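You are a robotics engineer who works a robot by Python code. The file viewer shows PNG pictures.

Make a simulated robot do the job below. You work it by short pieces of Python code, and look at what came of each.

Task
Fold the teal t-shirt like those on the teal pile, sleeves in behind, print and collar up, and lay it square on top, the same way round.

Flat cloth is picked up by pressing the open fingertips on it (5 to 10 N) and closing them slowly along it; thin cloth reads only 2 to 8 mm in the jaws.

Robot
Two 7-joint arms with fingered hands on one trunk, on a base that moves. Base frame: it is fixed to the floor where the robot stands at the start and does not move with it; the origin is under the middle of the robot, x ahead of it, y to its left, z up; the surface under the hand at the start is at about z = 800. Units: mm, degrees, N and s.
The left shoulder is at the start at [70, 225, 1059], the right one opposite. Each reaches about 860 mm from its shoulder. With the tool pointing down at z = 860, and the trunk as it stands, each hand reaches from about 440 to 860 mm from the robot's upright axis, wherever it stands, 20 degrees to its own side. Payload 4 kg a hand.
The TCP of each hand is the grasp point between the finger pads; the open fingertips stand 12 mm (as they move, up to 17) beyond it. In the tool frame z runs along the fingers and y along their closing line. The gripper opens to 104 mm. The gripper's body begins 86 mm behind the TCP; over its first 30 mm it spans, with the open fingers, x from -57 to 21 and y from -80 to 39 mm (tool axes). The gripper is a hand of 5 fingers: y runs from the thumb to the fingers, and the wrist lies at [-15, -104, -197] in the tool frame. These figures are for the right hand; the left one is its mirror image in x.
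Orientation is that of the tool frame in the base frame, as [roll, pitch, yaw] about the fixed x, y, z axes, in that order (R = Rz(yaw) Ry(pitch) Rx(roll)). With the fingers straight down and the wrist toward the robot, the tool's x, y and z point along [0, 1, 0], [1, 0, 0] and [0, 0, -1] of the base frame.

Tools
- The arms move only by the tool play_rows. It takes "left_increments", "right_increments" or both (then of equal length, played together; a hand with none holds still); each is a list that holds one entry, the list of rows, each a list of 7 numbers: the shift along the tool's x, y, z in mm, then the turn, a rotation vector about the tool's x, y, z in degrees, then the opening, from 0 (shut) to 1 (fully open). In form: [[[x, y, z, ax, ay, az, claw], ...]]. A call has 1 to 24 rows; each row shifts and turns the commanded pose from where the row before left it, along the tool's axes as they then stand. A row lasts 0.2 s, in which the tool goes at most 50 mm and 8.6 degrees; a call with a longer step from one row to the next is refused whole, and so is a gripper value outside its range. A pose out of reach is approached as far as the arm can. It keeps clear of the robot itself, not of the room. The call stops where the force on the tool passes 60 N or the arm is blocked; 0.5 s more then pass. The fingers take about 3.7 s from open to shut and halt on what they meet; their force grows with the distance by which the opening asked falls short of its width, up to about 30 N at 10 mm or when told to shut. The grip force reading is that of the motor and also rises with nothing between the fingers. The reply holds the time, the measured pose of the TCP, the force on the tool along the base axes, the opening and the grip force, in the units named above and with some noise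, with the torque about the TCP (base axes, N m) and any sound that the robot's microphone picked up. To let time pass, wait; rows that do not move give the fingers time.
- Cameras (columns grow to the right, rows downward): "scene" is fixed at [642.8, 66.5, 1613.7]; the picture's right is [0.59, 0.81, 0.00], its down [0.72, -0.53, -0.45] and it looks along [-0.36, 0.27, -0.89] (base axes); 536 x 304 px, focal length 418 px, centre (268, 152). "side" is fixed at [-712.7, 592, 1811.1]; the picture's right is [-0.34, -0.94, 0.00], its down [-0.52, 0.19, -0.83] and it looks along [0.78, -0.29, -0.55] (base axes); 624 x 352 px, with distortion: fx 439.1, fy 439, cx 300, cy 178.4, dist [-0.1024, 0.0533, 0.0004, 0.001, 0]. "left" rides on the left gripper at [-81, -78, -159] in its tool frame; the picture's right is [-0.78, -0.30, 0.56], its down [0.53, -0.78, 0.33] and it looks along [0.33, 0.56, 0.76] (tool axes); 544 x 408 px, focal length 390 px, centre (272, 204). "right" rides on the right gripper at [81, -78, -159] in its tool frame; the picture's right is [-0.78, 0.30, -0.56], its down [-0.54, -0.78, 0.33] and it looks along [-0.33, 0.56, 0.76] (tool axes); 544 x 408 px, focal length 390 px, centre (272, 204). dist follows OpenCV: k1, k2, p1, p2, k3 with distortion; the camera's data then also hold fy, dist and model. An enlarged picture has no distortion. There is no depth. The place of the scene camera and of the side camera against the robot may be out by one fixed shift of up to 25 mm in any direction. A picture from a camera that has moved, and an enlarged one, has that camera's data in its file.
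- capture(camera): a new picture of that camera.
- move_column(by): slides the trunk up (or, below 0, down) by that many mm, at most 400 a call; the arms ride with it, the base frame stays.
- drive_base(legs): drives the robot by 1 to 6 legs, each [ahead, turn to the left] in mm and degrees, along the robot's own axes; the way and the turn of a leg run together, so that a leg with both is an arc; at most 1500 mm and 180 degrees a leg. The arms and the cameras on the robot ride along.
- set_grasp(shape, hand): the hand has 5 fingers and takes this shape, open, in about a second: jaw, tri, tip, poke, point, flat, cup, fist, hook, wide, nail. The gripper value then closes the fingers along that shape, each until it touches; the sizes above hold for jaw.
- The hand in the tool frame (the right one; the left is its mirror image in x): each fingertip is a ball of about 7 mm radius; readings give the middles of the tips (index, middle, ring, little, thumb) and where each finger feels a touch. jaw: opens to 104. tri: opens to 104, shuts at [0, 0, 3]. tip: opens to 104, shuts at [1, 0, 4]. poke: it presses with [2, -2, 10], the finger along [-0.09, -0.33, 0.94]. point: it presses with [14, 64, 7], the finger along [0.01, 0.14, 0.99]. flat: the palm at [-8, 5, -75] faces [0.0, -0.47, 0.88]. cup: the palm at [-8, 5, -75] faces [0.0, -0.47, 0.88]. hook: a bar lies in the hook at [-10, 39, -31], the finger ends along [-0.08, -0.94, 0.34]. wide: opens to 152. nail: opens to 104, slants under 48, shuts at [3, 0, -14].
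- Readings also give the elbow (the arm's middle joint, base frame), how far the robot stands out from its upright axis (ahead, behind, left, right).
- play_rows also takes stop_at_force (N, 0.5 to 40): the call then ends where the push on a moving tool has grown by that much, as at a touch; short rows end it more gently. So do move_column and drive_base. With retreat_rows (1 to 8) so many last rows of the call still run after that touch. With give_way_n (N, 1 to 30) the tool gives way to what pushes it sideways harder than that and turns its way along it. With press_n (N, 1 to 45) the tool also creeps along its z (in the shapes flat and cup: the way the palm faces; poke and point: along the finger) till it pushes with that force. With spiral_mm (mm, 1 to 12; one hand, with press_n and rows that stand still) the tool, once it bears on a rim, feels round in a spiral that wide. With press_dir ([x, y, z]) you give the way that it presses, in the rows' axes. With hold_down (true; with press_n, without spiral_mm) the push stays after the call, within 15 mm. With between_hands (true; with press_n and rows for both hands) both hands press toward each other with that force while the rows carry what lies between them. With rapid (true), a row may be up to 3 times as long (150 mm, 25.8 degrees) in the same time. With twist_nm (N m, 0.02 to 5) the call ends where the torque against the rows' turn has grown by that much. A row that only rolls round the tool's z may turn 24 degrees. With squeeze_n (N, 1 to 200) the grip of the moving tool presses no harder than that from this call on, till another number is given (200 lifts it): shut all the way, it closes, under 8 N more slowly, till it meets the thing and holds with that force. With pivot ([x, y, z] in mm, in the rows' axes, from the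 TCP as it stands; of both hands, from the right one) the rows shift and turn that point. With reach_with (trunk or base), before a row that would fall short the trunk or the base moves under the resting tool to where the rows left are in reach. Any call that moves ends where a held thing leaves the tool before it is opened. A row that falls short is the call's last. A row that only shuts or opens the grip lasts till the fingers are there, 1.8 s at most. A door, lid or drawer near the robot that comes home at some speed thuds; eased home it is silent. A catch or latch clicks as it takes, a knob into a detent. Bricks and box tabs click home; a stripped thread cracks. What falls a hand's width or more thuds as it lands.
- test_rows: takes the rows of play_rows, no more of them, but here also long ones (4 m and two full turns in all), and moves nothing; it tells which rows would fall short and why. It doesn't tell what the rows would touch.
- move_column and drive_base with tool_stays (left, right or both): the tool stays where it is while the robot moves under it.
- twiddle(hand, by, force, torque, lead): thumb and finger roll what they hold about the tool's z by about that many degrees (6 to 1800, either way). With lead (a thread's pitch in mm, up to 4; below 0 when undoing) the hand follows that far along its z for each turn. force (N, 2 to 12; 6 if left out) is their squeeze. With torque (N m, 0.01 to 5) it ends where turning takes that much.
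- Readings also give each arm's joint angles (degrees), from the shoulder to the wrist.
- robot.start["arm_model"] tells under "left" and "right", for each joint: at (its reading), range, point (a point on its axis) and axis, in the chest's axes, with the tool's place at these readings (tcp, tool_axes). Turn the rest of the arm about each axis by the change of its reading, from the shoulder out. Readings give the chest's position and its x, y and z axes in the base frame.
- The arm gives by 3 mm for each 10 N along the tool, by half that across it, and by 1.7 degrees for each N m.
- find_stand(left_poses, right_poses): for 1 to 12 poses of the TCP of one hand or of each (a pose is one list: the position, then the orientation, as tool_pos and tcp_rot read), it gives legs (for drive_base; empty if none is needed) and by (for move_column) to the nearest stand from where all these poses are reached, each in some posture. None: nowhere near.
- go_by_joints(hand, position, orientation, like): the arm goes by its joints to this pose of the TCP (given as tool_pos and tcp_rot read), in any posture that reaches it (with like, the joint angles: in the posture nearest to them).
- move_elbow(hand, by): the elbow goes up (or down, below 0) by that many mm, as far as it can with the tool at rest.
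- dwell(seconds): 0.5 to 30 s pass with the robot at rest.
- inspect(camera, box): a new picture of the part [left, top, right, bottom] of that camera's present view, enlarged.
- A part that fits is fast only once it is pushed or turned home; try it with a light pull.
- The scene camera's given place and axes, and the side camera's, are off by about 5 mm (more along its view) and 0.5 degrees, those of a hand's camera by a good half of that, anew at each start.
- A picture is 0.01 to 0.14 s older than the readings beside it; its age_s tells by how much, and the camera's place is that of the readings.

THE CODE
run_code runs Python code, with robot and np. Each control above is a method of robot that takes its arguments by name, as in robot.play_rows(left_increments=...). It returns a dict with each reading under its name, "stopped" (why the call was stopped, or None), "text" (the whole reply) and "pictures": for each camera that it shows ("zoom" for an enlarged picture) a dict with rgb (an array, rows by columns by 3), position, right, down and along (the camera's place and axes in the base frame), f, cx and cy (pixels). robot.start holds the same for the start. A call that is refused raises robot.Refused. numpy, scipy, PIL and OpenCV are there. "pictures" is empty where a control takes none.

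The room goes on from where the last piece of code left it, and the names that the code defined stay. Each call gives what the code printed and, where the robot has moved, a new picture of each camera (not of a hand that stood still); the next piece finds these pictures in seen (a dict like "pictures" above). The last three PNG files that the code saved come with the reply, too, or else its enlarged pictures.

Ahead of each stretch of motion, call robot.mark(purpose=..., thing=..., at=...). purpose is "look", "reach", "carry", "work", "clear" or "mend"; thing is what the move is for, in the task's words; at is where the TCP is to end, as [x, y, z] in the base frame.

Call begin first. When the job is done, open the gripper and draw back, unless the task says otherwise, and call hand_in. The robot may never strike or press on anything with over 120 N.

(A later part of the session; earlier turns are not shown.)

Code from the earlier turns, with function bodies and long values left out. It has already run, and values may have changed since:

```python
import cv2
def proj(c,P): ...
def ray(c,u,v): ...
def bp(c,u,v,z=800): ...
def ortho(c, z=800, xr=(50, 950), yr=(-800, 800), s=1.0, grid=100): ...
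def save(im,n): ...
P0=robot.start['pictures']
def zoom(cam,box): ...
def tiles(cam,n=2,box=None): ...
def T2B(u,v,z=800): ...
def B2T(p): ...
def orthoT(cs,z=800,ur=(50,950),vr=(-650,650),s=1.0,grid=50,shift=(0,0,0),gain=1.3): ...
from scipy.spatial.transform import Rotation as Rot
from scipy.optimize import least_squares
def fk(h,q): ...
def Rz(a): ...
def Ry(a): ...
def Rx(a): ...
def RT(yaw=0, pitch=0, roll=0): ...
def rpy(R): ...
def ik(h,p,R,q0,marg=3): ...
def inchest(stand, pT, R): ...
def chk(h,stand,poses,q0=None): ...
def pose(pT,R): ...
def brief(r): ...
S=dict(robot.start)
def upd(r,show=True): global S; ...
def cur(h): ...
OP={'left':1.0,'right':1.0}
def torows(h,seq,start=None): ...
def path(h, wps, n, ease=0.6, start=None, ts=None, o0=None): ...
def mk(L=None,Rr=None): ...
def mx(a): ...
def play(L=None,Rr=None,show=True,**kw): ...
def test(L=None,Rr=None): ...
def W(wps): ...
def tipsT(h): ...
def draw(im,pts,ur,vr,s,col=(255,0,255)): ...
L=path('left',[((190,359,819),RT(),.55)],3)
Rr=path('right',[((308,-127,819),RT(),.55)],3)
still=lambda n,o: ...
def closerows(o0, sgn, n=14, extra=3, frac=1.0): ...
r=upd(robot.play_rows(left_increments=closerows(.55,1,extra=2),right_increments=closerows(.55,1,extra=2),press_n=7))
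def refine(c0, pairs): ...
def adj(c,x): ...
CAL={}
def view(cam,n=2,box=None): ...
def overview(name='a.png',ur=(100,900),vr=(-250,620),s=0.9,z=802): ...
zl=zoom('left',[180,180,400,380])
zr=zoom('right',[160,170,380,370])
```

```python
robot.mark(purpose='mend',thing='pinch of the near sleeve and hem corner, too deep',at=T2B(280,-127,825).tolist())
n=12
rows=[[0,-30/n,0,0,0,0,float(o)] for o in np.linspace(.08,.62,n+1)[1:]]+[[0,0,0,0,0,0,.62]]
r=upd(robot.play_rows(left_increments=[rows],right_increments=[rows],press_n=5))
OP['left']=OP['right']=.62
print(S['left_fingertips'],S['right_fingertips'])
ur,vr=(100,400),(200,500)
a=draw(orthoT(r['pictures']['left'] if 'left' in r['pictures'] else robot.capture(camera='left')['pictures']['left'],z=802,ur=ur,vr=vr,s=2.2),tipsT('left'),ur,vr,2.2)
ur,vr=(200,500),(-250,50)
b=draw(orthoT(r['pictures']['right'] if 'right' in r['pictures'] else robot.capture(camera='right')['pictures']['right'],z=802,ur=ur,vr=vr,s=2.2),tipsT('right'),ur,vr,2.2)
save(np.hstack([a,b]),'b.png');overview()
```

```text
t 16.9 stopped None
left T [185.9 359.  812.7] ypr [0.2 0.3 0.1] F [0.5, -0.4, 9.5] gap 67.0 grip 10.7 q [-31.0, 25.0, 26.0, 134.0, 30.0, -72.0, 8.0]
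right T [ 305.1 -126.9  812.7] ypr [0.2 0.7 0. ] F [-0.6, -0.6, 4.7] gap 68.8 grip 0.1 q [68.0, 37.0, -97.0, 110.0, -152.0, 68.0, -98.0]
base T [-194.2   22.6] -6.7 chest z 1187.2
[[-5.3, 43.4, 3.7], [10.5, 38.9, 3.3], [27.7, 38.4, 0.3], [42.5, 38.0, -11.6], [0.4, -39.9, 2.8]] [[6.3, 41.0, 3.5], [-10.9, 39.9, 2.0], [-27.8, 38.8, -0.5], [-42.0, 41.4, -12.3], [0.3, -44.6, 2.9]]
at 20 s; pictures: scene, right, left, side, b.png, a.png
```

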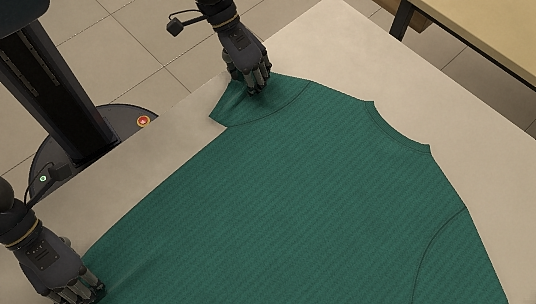

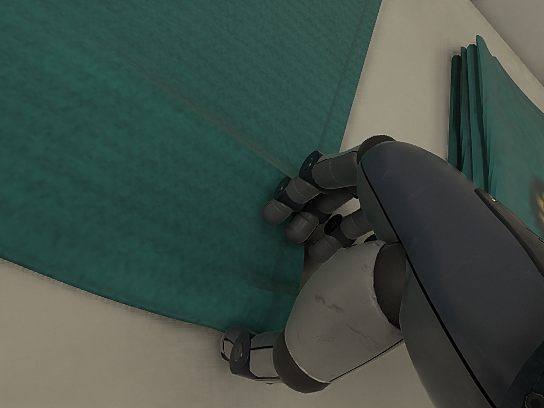

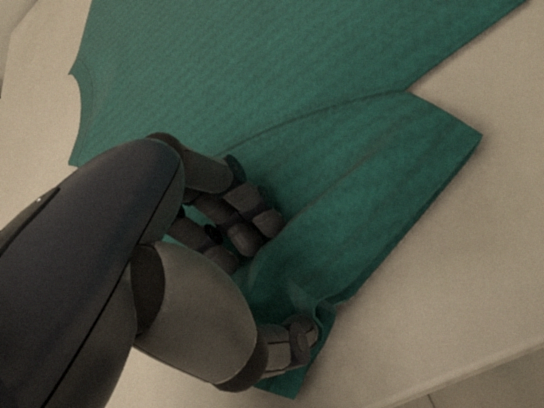

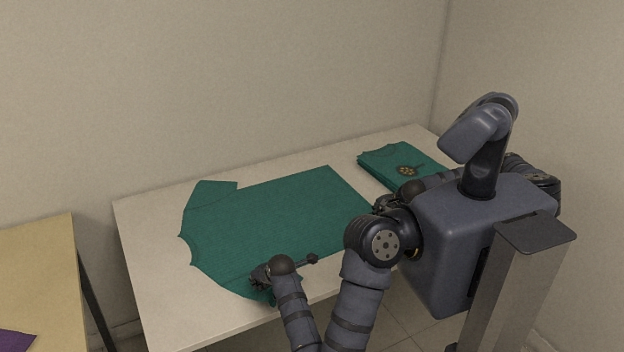

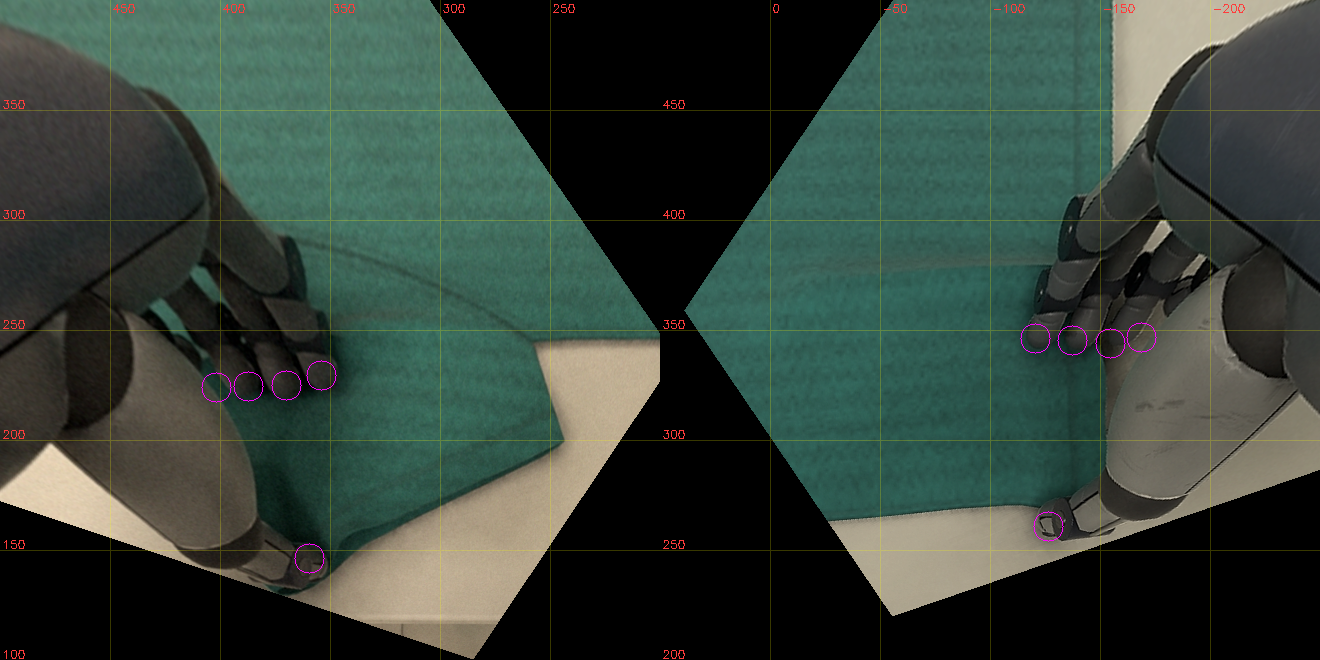

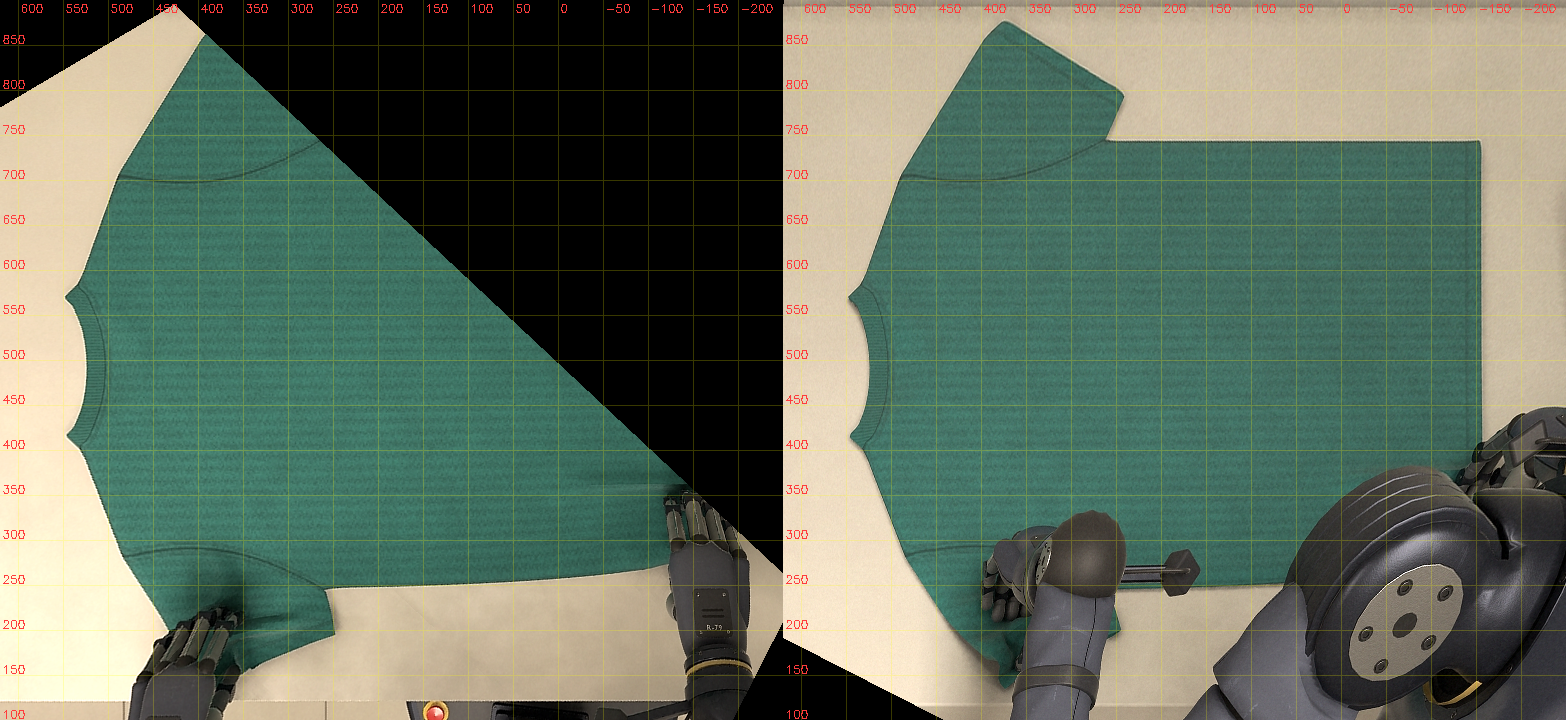

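```python
L=path('left',[((184,358,828),RT(),.55),((163,355,830),RT(),.32)],7,ts=[0,.35,1])
Rr=path('right',[((303,-127,828),RT(),.55),((288,-128,830),RT(),.32)],7,ts=[0,.35,1])
r=play(L,Rr)
def handviews(cl,cr,z=802,half=130,s=2.6,name='b.png'):
    ims=[]
    for h,c in (('left',cl),('right',cr)):
        if c is None: continue
        ur,vr=(c[0]-half,c[0]+half),(c[1]-half,c[1]+half)
        ims.append(draw(orthoT(tiles(h,1),z=z,ur=ur,vr=vr,s=s,grid=20,gain=1.6),tipsT(h),ur,vr,s))
    save(np.hstack(ims),name)
handviews((220,330),(330,-100));overview()
```

```text
t 26.0 stopped None
left T [163.4 355.5 825.8] ypr [ 0.2 -0.  -0. ] F [-0.8, 0.8, 0.0] gap 32.0 grip 0.1 q [-35.0, 24.0, 29.0, 139.0, 32.0, -73.0, 8.0]
right T [ 287.7 -128.4  826.1] ypr [-0.1 -0.8 -0.1] F [-0.1, 0.9, -2.4] gap 32.9 grip 0.1 q [69.0, 39.0, -97.0, 115.0, -150.0, 71.0, -98.0]
base T [-194.1   22.6] -6.7 chest z 1187.1
at 26 s; pictures: scene, right, left, side, b.png, a.png
```

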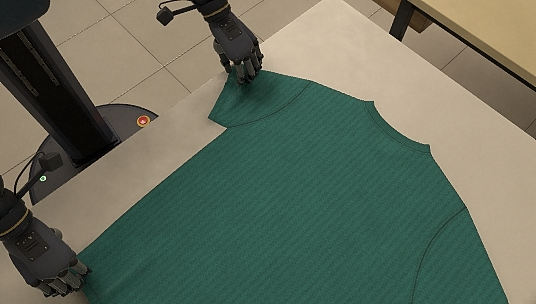

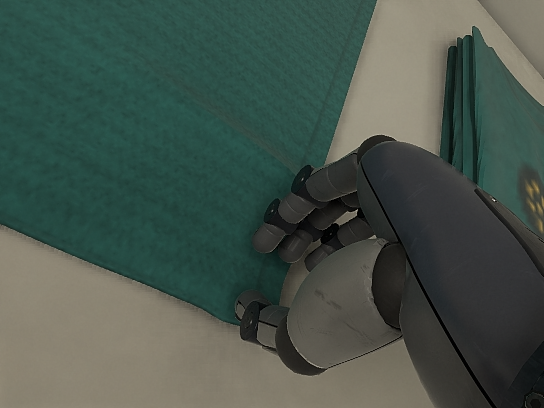

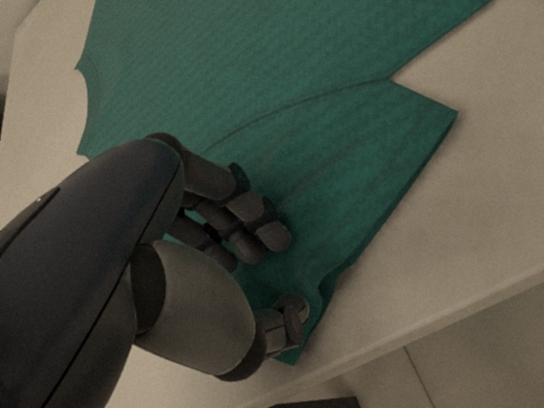

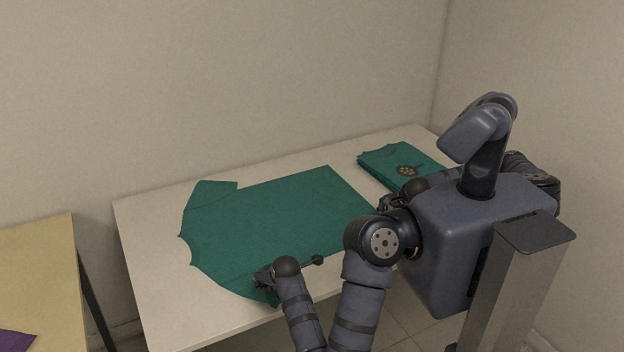

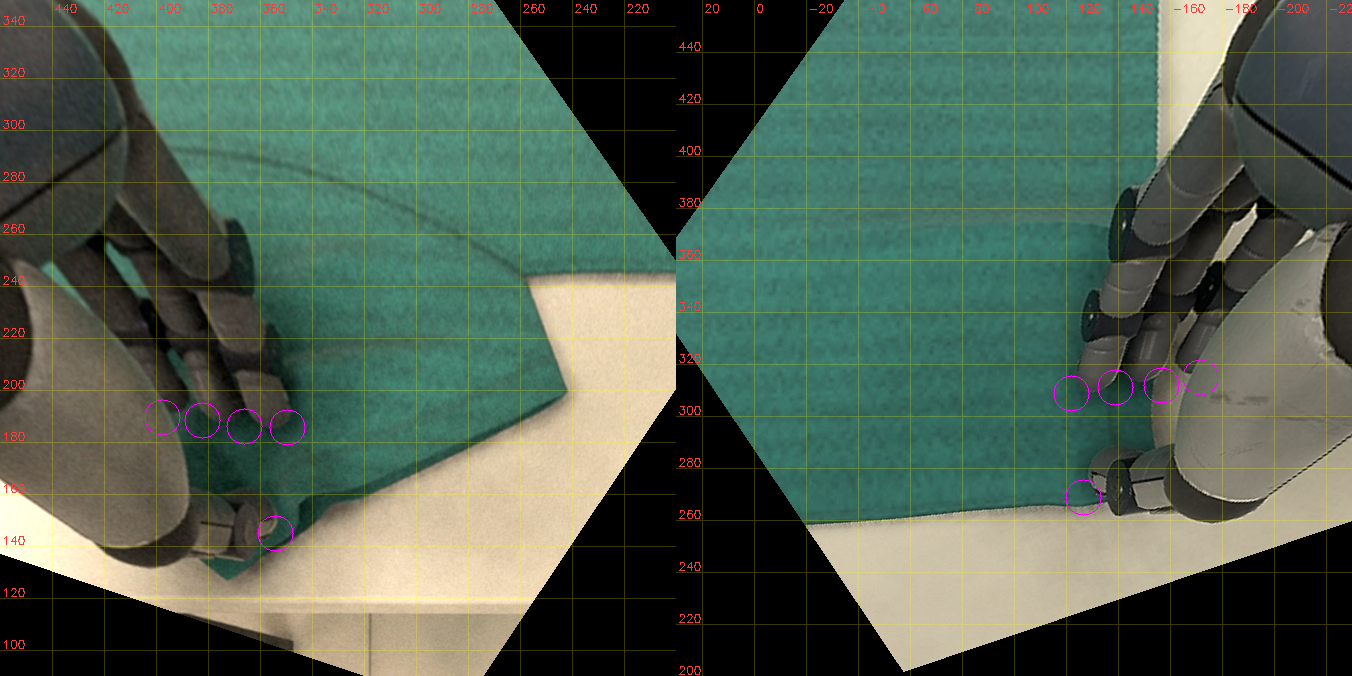

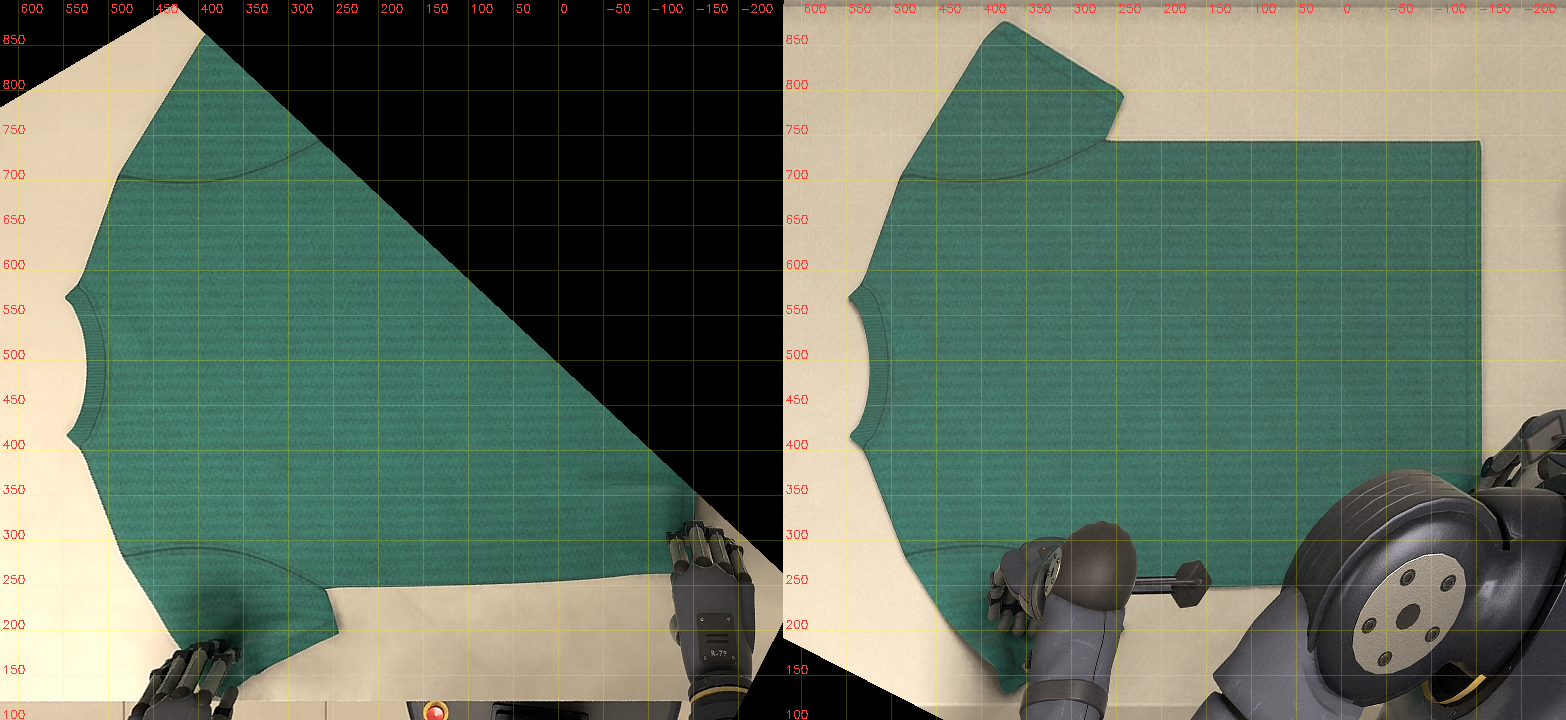

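```python
robot.mark(purpose='reach',thing='near cuff and hem corner of the teal t-shirt',at=T2B(178,356,813).tolist())
L=path('left',[((165,356,816),RT(),.32)],2)
Rr=path('right',[((290,-129,816),RT(),.32)],2)
r=play(L,Rr,show=False)
r=upd(robot.play_rows(left_increments=still(3,.32),right_increments=still(3,.32),press_n=7))
r=upd(robot.play_rows(left_increments=closerows(.32,1,n=8,extra=2),right_increments=closerows(.32,1,n=8,extra=2),press_n=7))
OP['left']=OP['right']=0
print(S['left_fingertips'],S['right_fingertips'])
handviews((220,330),(330,-100));overview()
```

```text
t 28.0 stopped None
left T [165.3 355.5 813.2] ypr [-0.3  0.4 -0. ] F [0.7, -0.2, 7.9] gap 33.1 grip 0.0 q [-36.0, 24.0, 27.0, 137.0, 31.0, -70.0, 7.0]
right T [ 291.  -128.7  813.2] ypr [-0.2  0.8  0.1] F [-0.9, -0.3, 10.4] gap 32.9 grip 0.0 q [68.0, 38.0, -98.0, 113.0, -154.0, 70.0, -96.0]
base T [-194.1   22.6] -6.7 chest z 1187.3
t 30.5 stopped None
left T [178.9 355.9 813.4] ypr [-0.3  0.1 -0.2] F [0.2, -1.4, 8.1] gap 5.2 grip 29.8 q [-32.0, 25.0, 26.0, 135.0, 31.0, -72.0, 8.0]
right T [ 304.9 -127.4  812.9] ypr [-0.1  0.6  0.2] F [0.2, -2.9, 7.3] gap 5.4 grip 30.4 q [68.0, 37.0, -97.0, 110.0, -152.0, 68.0, -98.0]
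base T [-194.1   22.6] -6.7 chest z 1187.2
[[-6.1, 10.8, 4.0], [12.7, 9.5, 3.3], [27.0, 4.7, -0.2], [42.5, 6.9, -11.8], [0.6, -1.3, -0.8]] [[10.1, 8.8, 2.6], [-10.8, 6.1, 1.1], [-27.7, 5.0, 0.5], [-42.2, 6.5, -11.5], [1.3, 2.8, -2.0]]
at 31 s; pictures: scene, right, left, side, b.png, a.png
```

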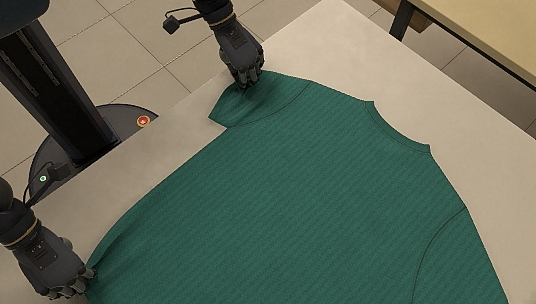

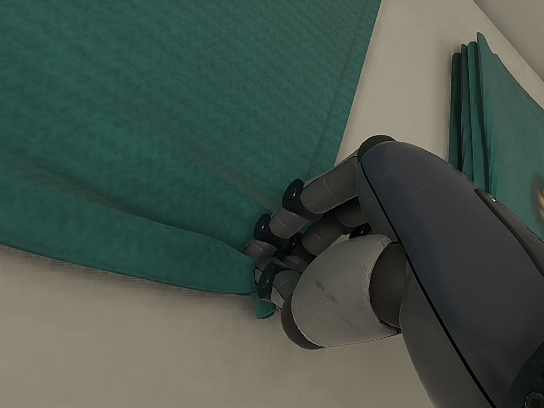

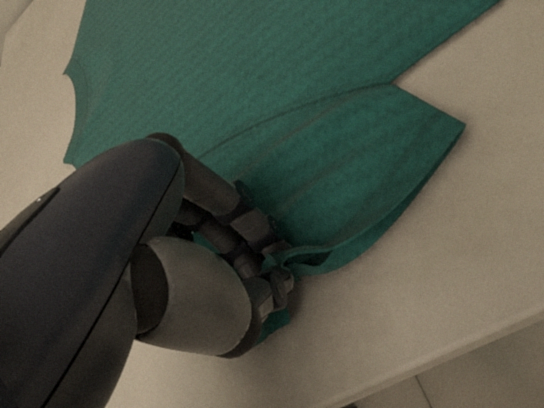

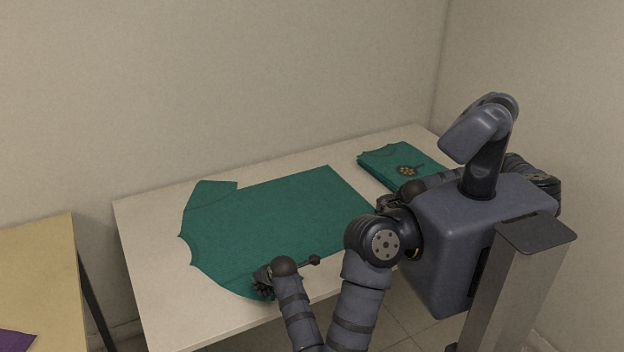

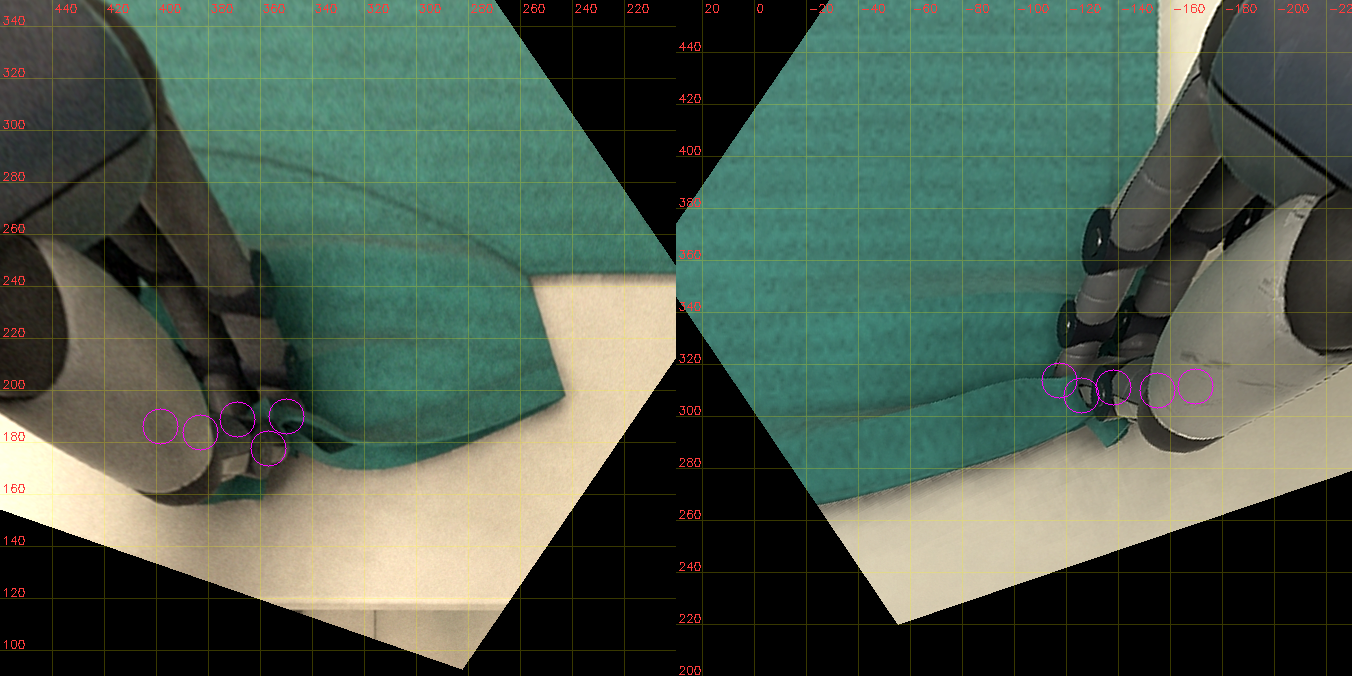

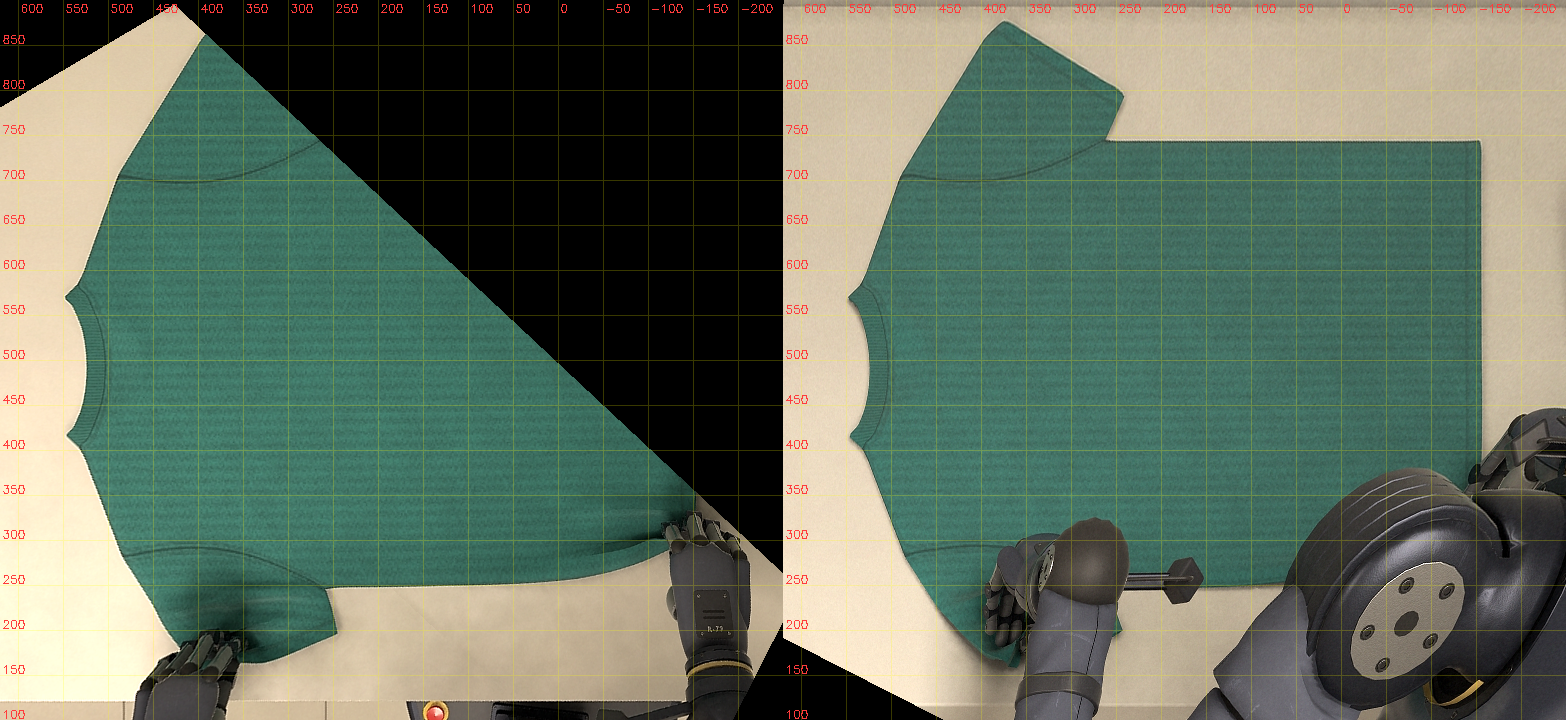

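```python
def arc(h,u_end,z_end,v_end,hgt,pitch_end,n,yaw0=0,yaw1=0,dz0=3.0,ease=0.5):
    p,R=cur(h);t=B2T(p);x=np.arange(1,n+1)/n;s=(1-ease)*x+ease*(0.5-0.5*np.cos(np.pi*x));out=[]
    for a in s:
        th=np.pi*a;w=0.6*(1-np.cos(th))/2+0.4*a
        out.append((T2B(t[0]+(u_end-t[0])*w,t[1]+(v_end-t[1])*w,t[2]+(z_end-t[2])*w+hgt*np.sin(th)+dz0*min(1,a*4)),RT(yaw0+(yaw1-yaw0)*a,pitch_end*a),0))
    return out
robot.mark(purpose='work',thing='fold the near side and sleeve of the teal t-shirt in',at=T2B(520,356,825).tolist())
L=arc('left',505,850,356,135,-12,20)
Rr=arc('right',398,833,-128,38,-20,20)
mx(mk(L,Rr));t=test(L,Rr)
if 'every row is in reach' in t['text']:
    r=play(L,Rr)
    handviews((450,330),(400,-100),half=150,s=2.2);overview()
```

```text
left_increments 20 max step 28.9 0.8
right_increments 20 max step 8.6 1.3
every row is in reach
left fingertips at the last pose, as now bent (base frame): [[469.0, 412.0, 840.0], [465.0, 428.0, 841.0], [459.0, 443.0, 845.0], [461.0, 458.0, 857.0], [457.0, 416.0, 847.0]]
right fingertips at the last pose, as now bent (base frame): [[416.0, -71.0, 823.0], [417.0, -90.0, 826.0], [417.0, -107.0, 828.0], [425.0, -121.0, 839.0], [413.0, -79.0, 831.0]]
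t 35.4 stopped None
left T [504.7 356.3 846.4] ypr [  0.4 -12.6   0.2] F [0.7, 0.2, -1.0] gap 0.5 grip 30.4 q [47.0, 32.0, -17.0, 60.0, 33.0, -79.0, 4.0]
right T [ 398.1 -129.1  829.4] ypr [ -0.1 -20.3   0.1] F [-1.5, -0.8, -1.8] gap 0.5 grip 29.8 q [76.0, 22.0, -91.0, 72.0, -113.0, 68.0, -131.0]
base T [-194.1   22.6] -6.7 chest z 1187.1
at 39 s; pictures: scene, right, left, side, b.png, a.png
```

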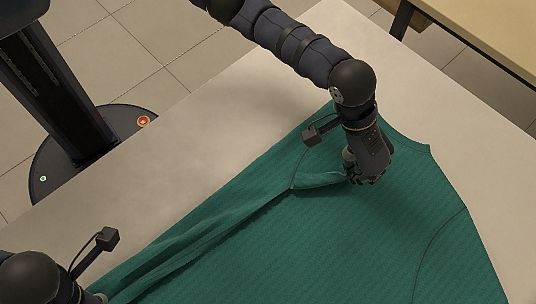

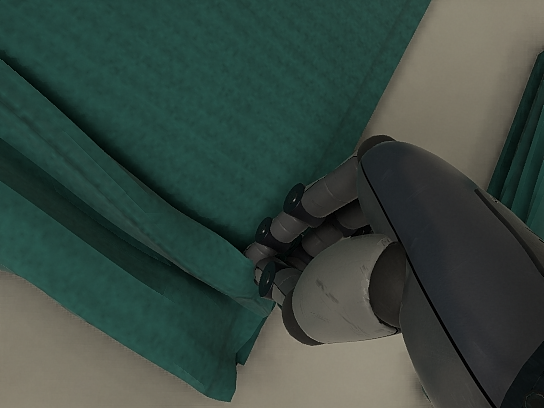

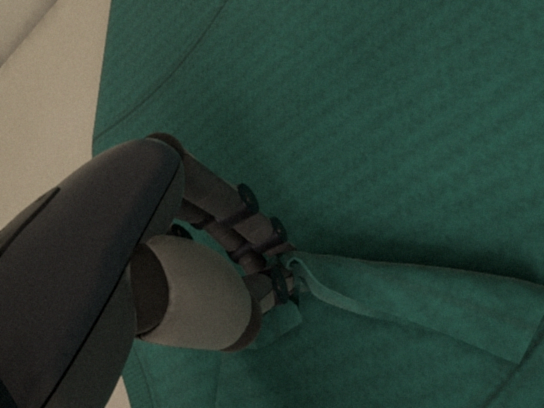

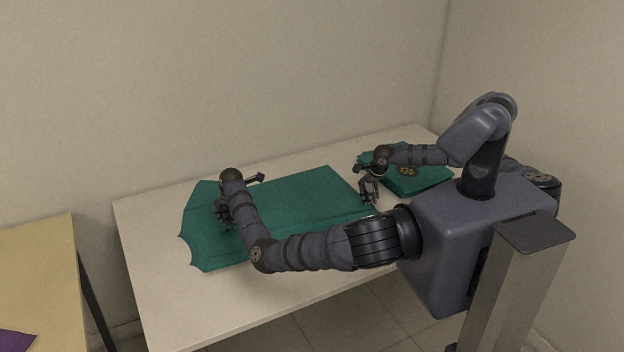

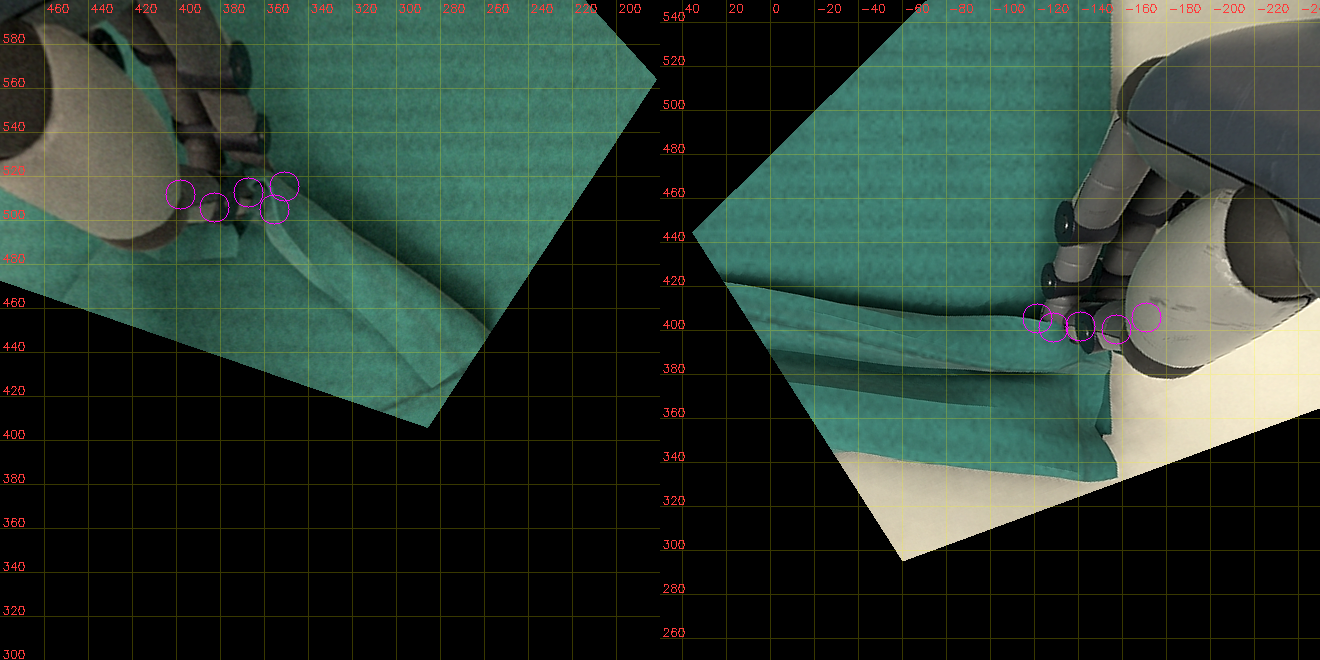

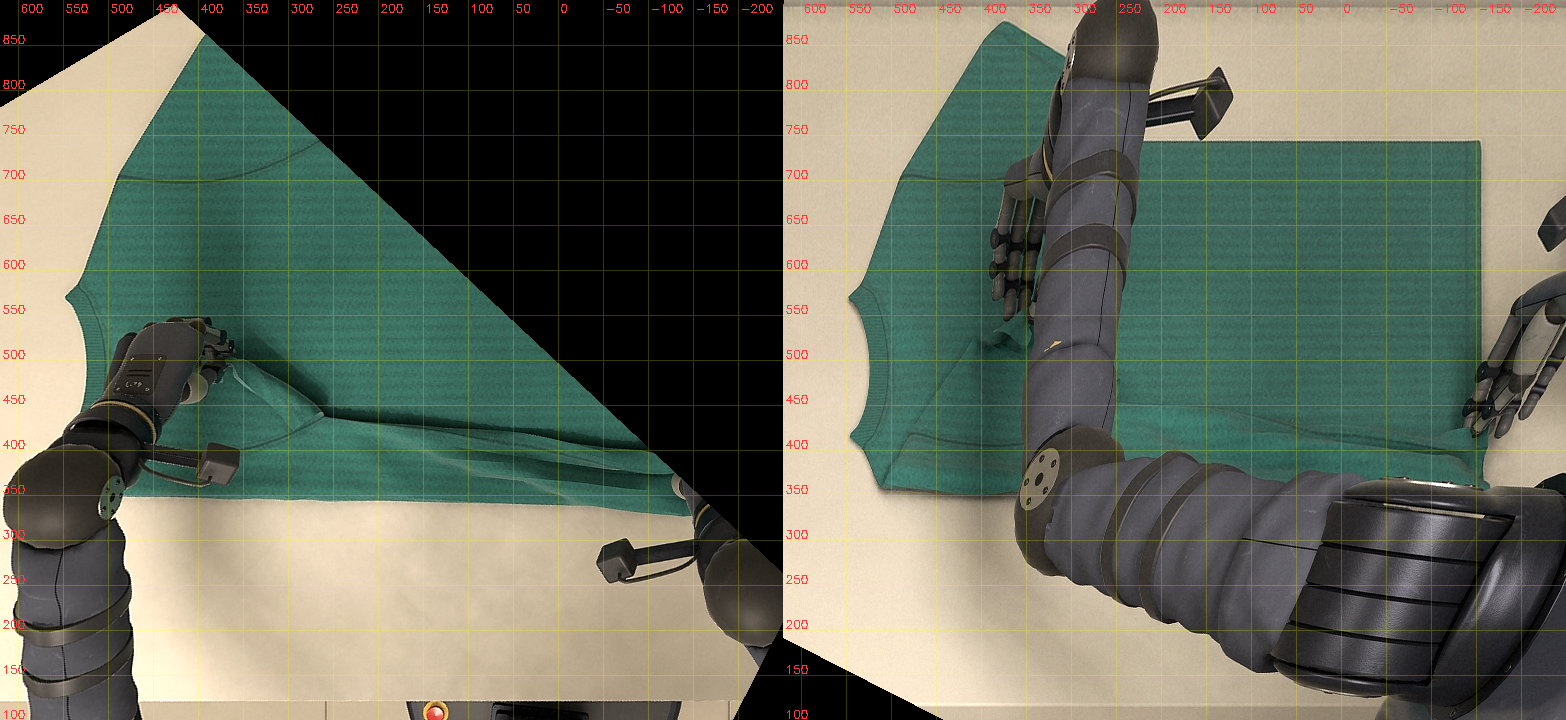

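```python
L=path('left',[((522,356,826),RT(0,-12),0)],5)
Rr=path('right',[((432,-131,824),RT(0,-20),0)],5)
r=play(L,Rr)
handviews((450,330),(420,-100),half=150,s=2.2);overview()
```

```text
t 44.2 stopped None
left T [522.9 356.2 825.5] ypr [ -0.3 -12.    0.1] F [1.3, -0.1, 0.9] gap 0.5 grip 29.9 q [50.0, 29.0, -18.0, 52.0, 32.0, -73.0, 1.0]
right T [ 431.4 -130.9  824.4] ypr [ -0.2 -20.   -0.3] F [-0.8, 0.7, 0.1] gap 0.5 grip 29.4 q [76.0, 16.0, -91.0, 61.0, -112.0, 66.0, -138.0]
base T [-194.1   22.6] -6.7 chest z 1187.1
at 44 s; pictures: scene, right, left, side, b.png, a.png
```

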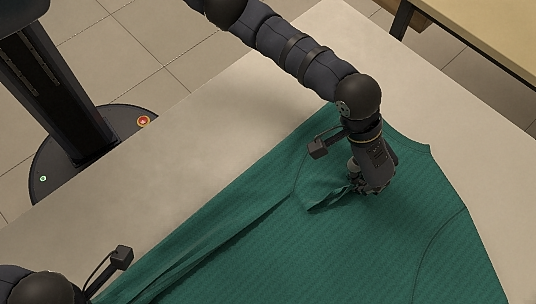

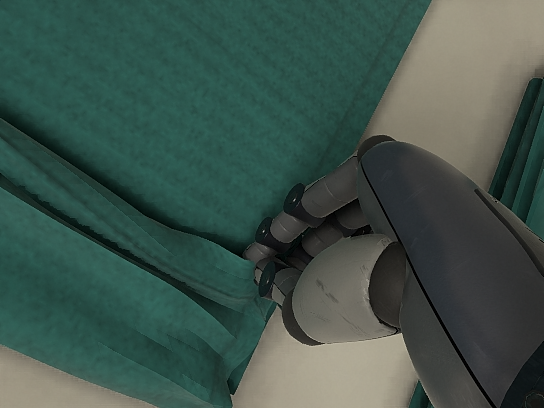

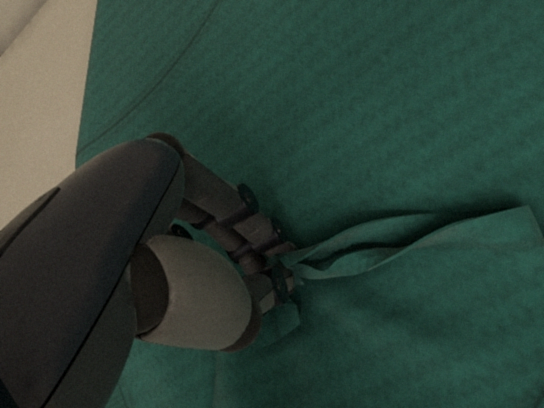

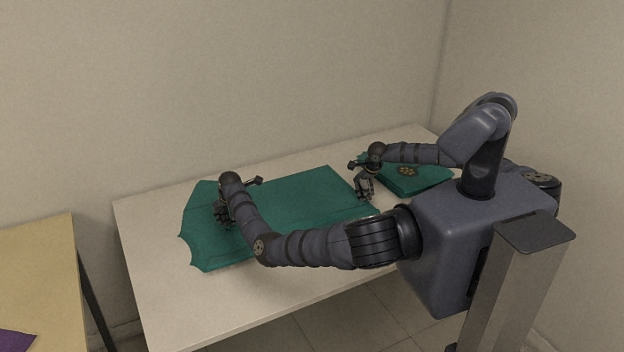

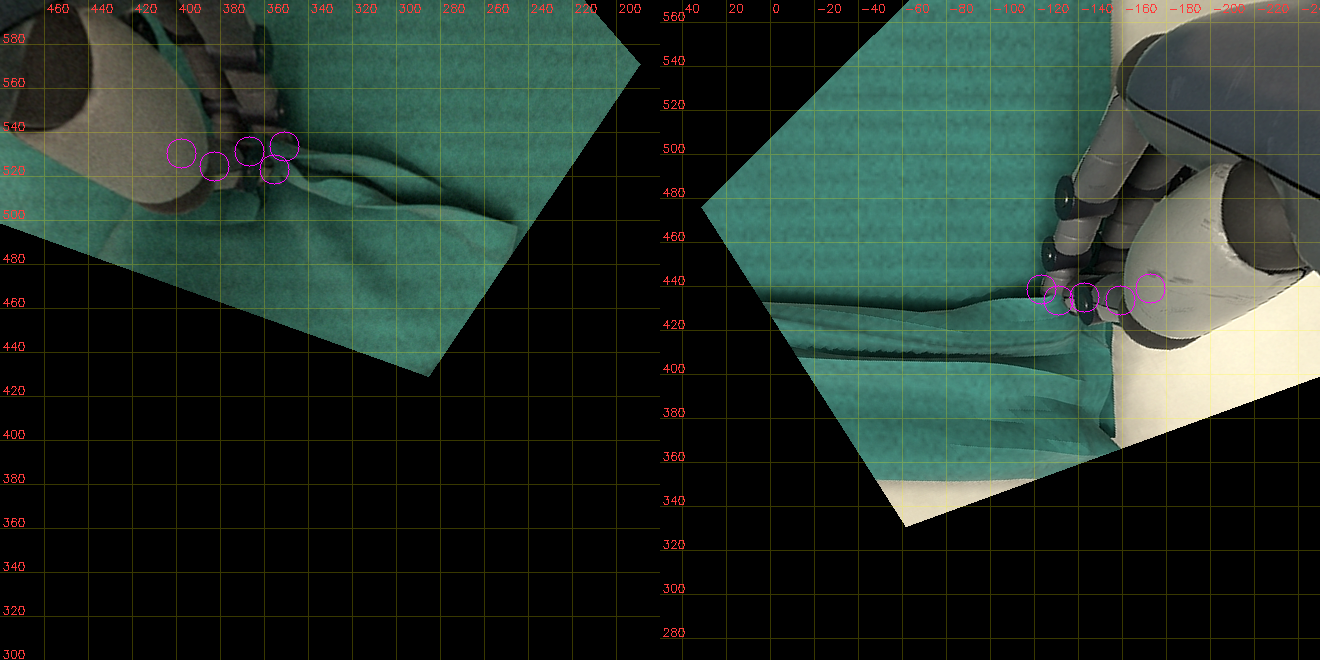

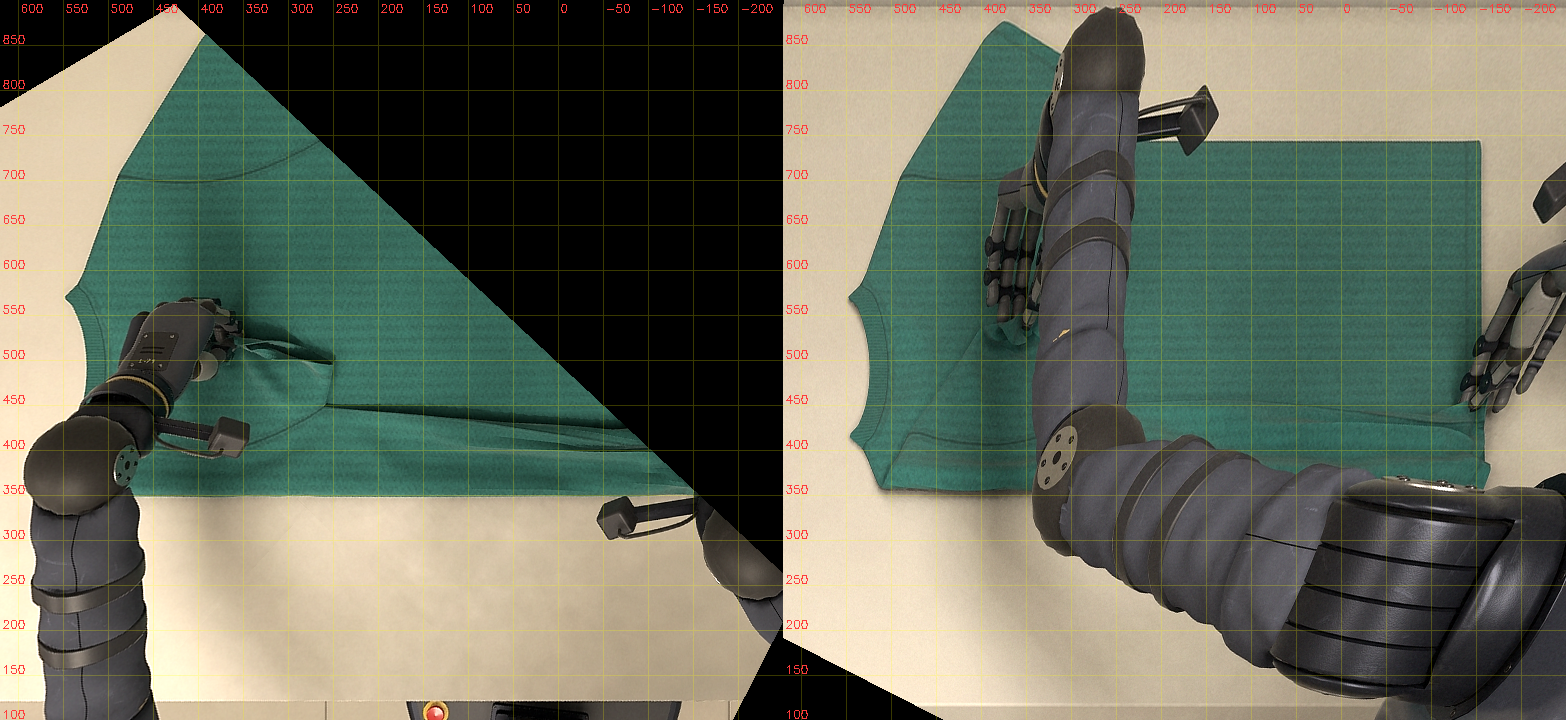

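```python
L=path('left',[((533,356,825),RT(0,-12),0)],2)
r=play(L,None,show=False)
robot.mark(purpose='clear',thing='near flap of the teal t-shirt',at=T2B(600,356,920).tolist())
L=path('left',[((545,356,824),RT(0,-8),.3),((588,356,821),RT(0,-2),.34),((600,356,920),RT(),.34)],18,ease=0.2,ts=[0,.35,.65,1])
Rr=path('right',[((444,-131,823),RT(0,-12),.3),((482,-131,821),RT(0,-3),.34),((500,-131,920),RT(),.34)],18,ease=0.2,ts=[0,.35,.65,1])
mx(mk(L,Rr));t=test(L,Rr)
if 'every row is in reach' in t['text']:
    r=play(L,Rr)
    overview()
```

```text
left_increments 18 max step 20.2 1.2
right_increments 18 max step 20.2 1.9
every row is in reach
left fingertips at the last pose, as now bent (base frame): [[563.0, 421.0, 915.0], [559.0, 437.0, 916.0], [550.0, 453.0, 920.0], [551.0, 468.0, 932.0], [552.0, 425.0, 920.0]]
right fingertips at the last pose, as now bent (base frame): [[520.0, -61.0, 915.0], [519.0, -80.0, 918.0], [518.0, -96.0, 919.0], [521.0, -110.0, 931.0], [515.0, -68.0, 922.0]]
t 49.4 stopped None
left T [599.5 355.4 920.1] ypr [-0.3 -0.3 -0. ] F [-0.7, -0.1, 0.1] gap 34.4 grip 0.0 q [63.0, 27.0, -18.0, 42.0, 30.0, -66.0, -3.0]
right T [ 499.8 -130.3  919.1] ypr [ 0.3 -0.2  0.2] F [-0.7, -0.5, -3.7] gap 32.2 grip 0.1 q [82.0, 20.0, -90.0, 67.0, -123.0, 59.0, -130.0]
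base T [-194.2   22.6] -6.7 chest z 1187.1
at 49 s; pictures: scene, right, left, side, a.png
```

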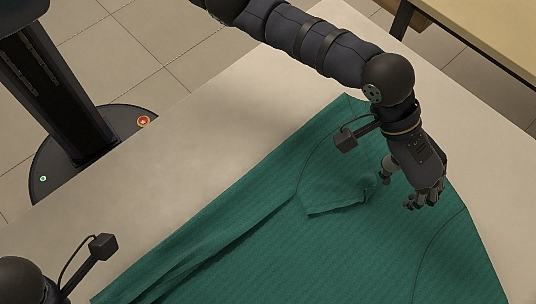

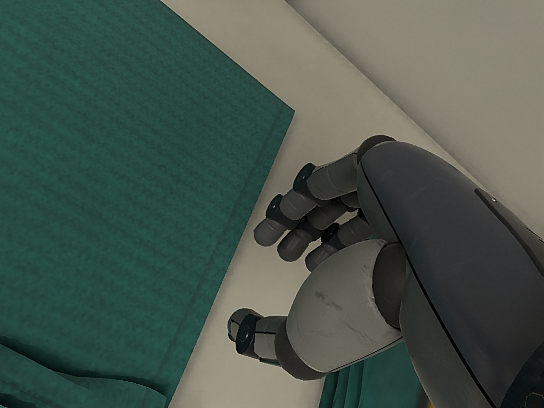

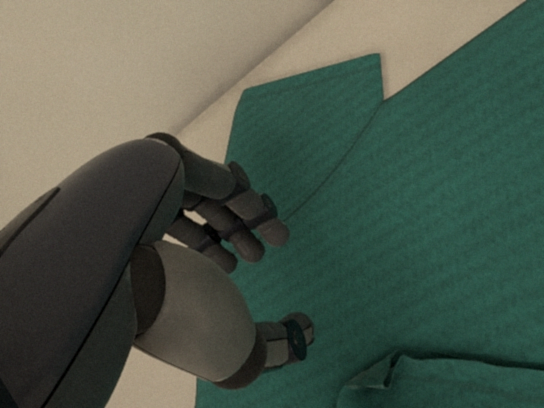

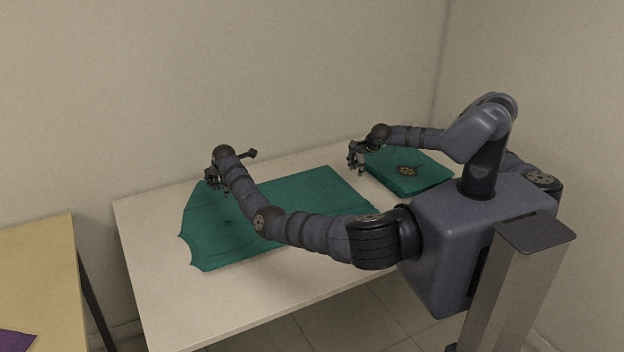

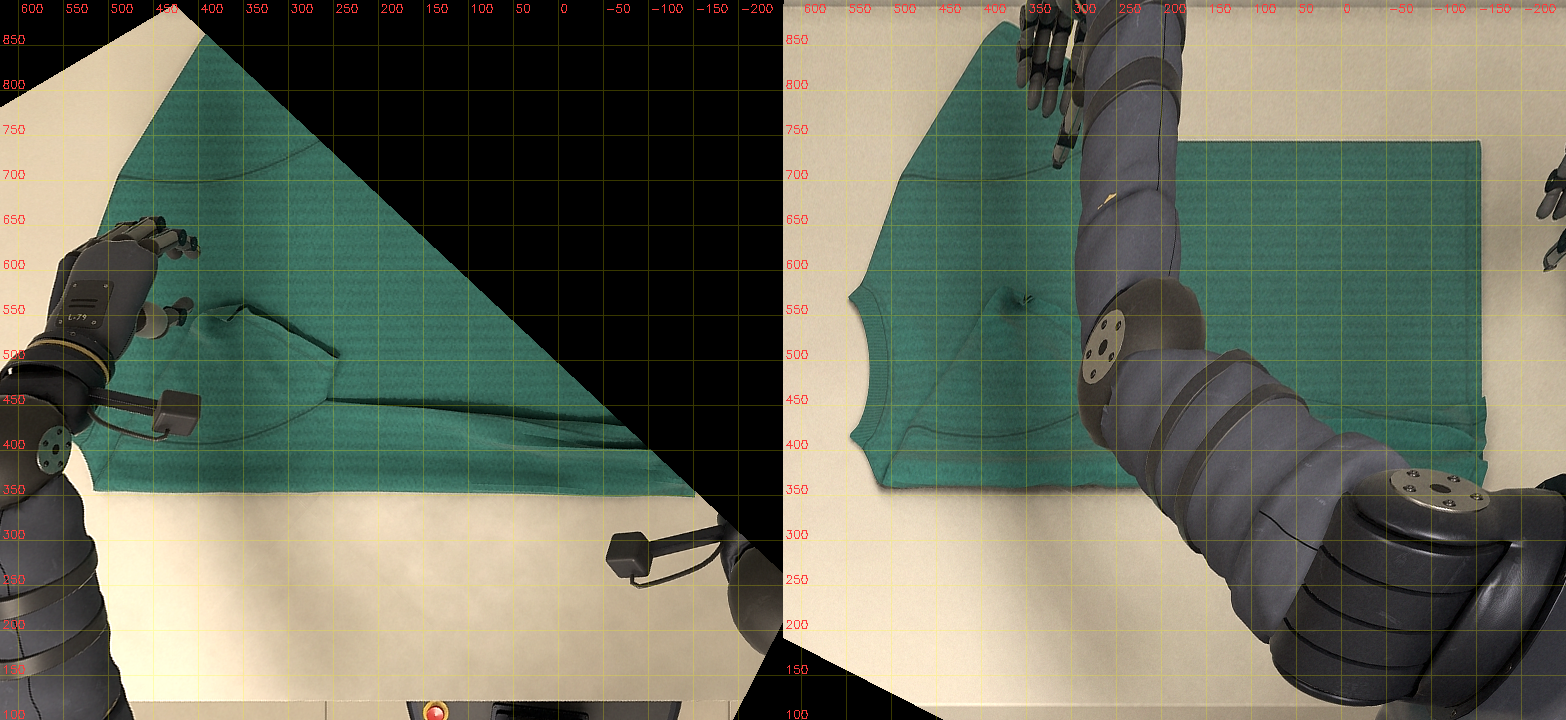

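```python
a=zoom('scene',[290,150,410,230]);b=zoom('scene',[80,215,240,304]);c=zoom('left',[300,320,440,408]);d=zoom('right',[0,300,200,408])
save(np.vstack([cv2.resize(x['rgb'],(700,int(700*x['rgb'].shape[0]/x['rgb'].shape[1]))) for x in (a,b)]),'a.png')
save(np.clip(np.hstack([c['rgb'],d['rgb']])*1.7,0,255).astype('u1') if c['rgb'].shape==d['rgb'].shape else c['rgb'],'b.png')
handviews((740,350),(640,-100),half=170,s=2.0,name='c.png')
```

```text
at 49 s; pictures: a.png, b.png, c.png
```

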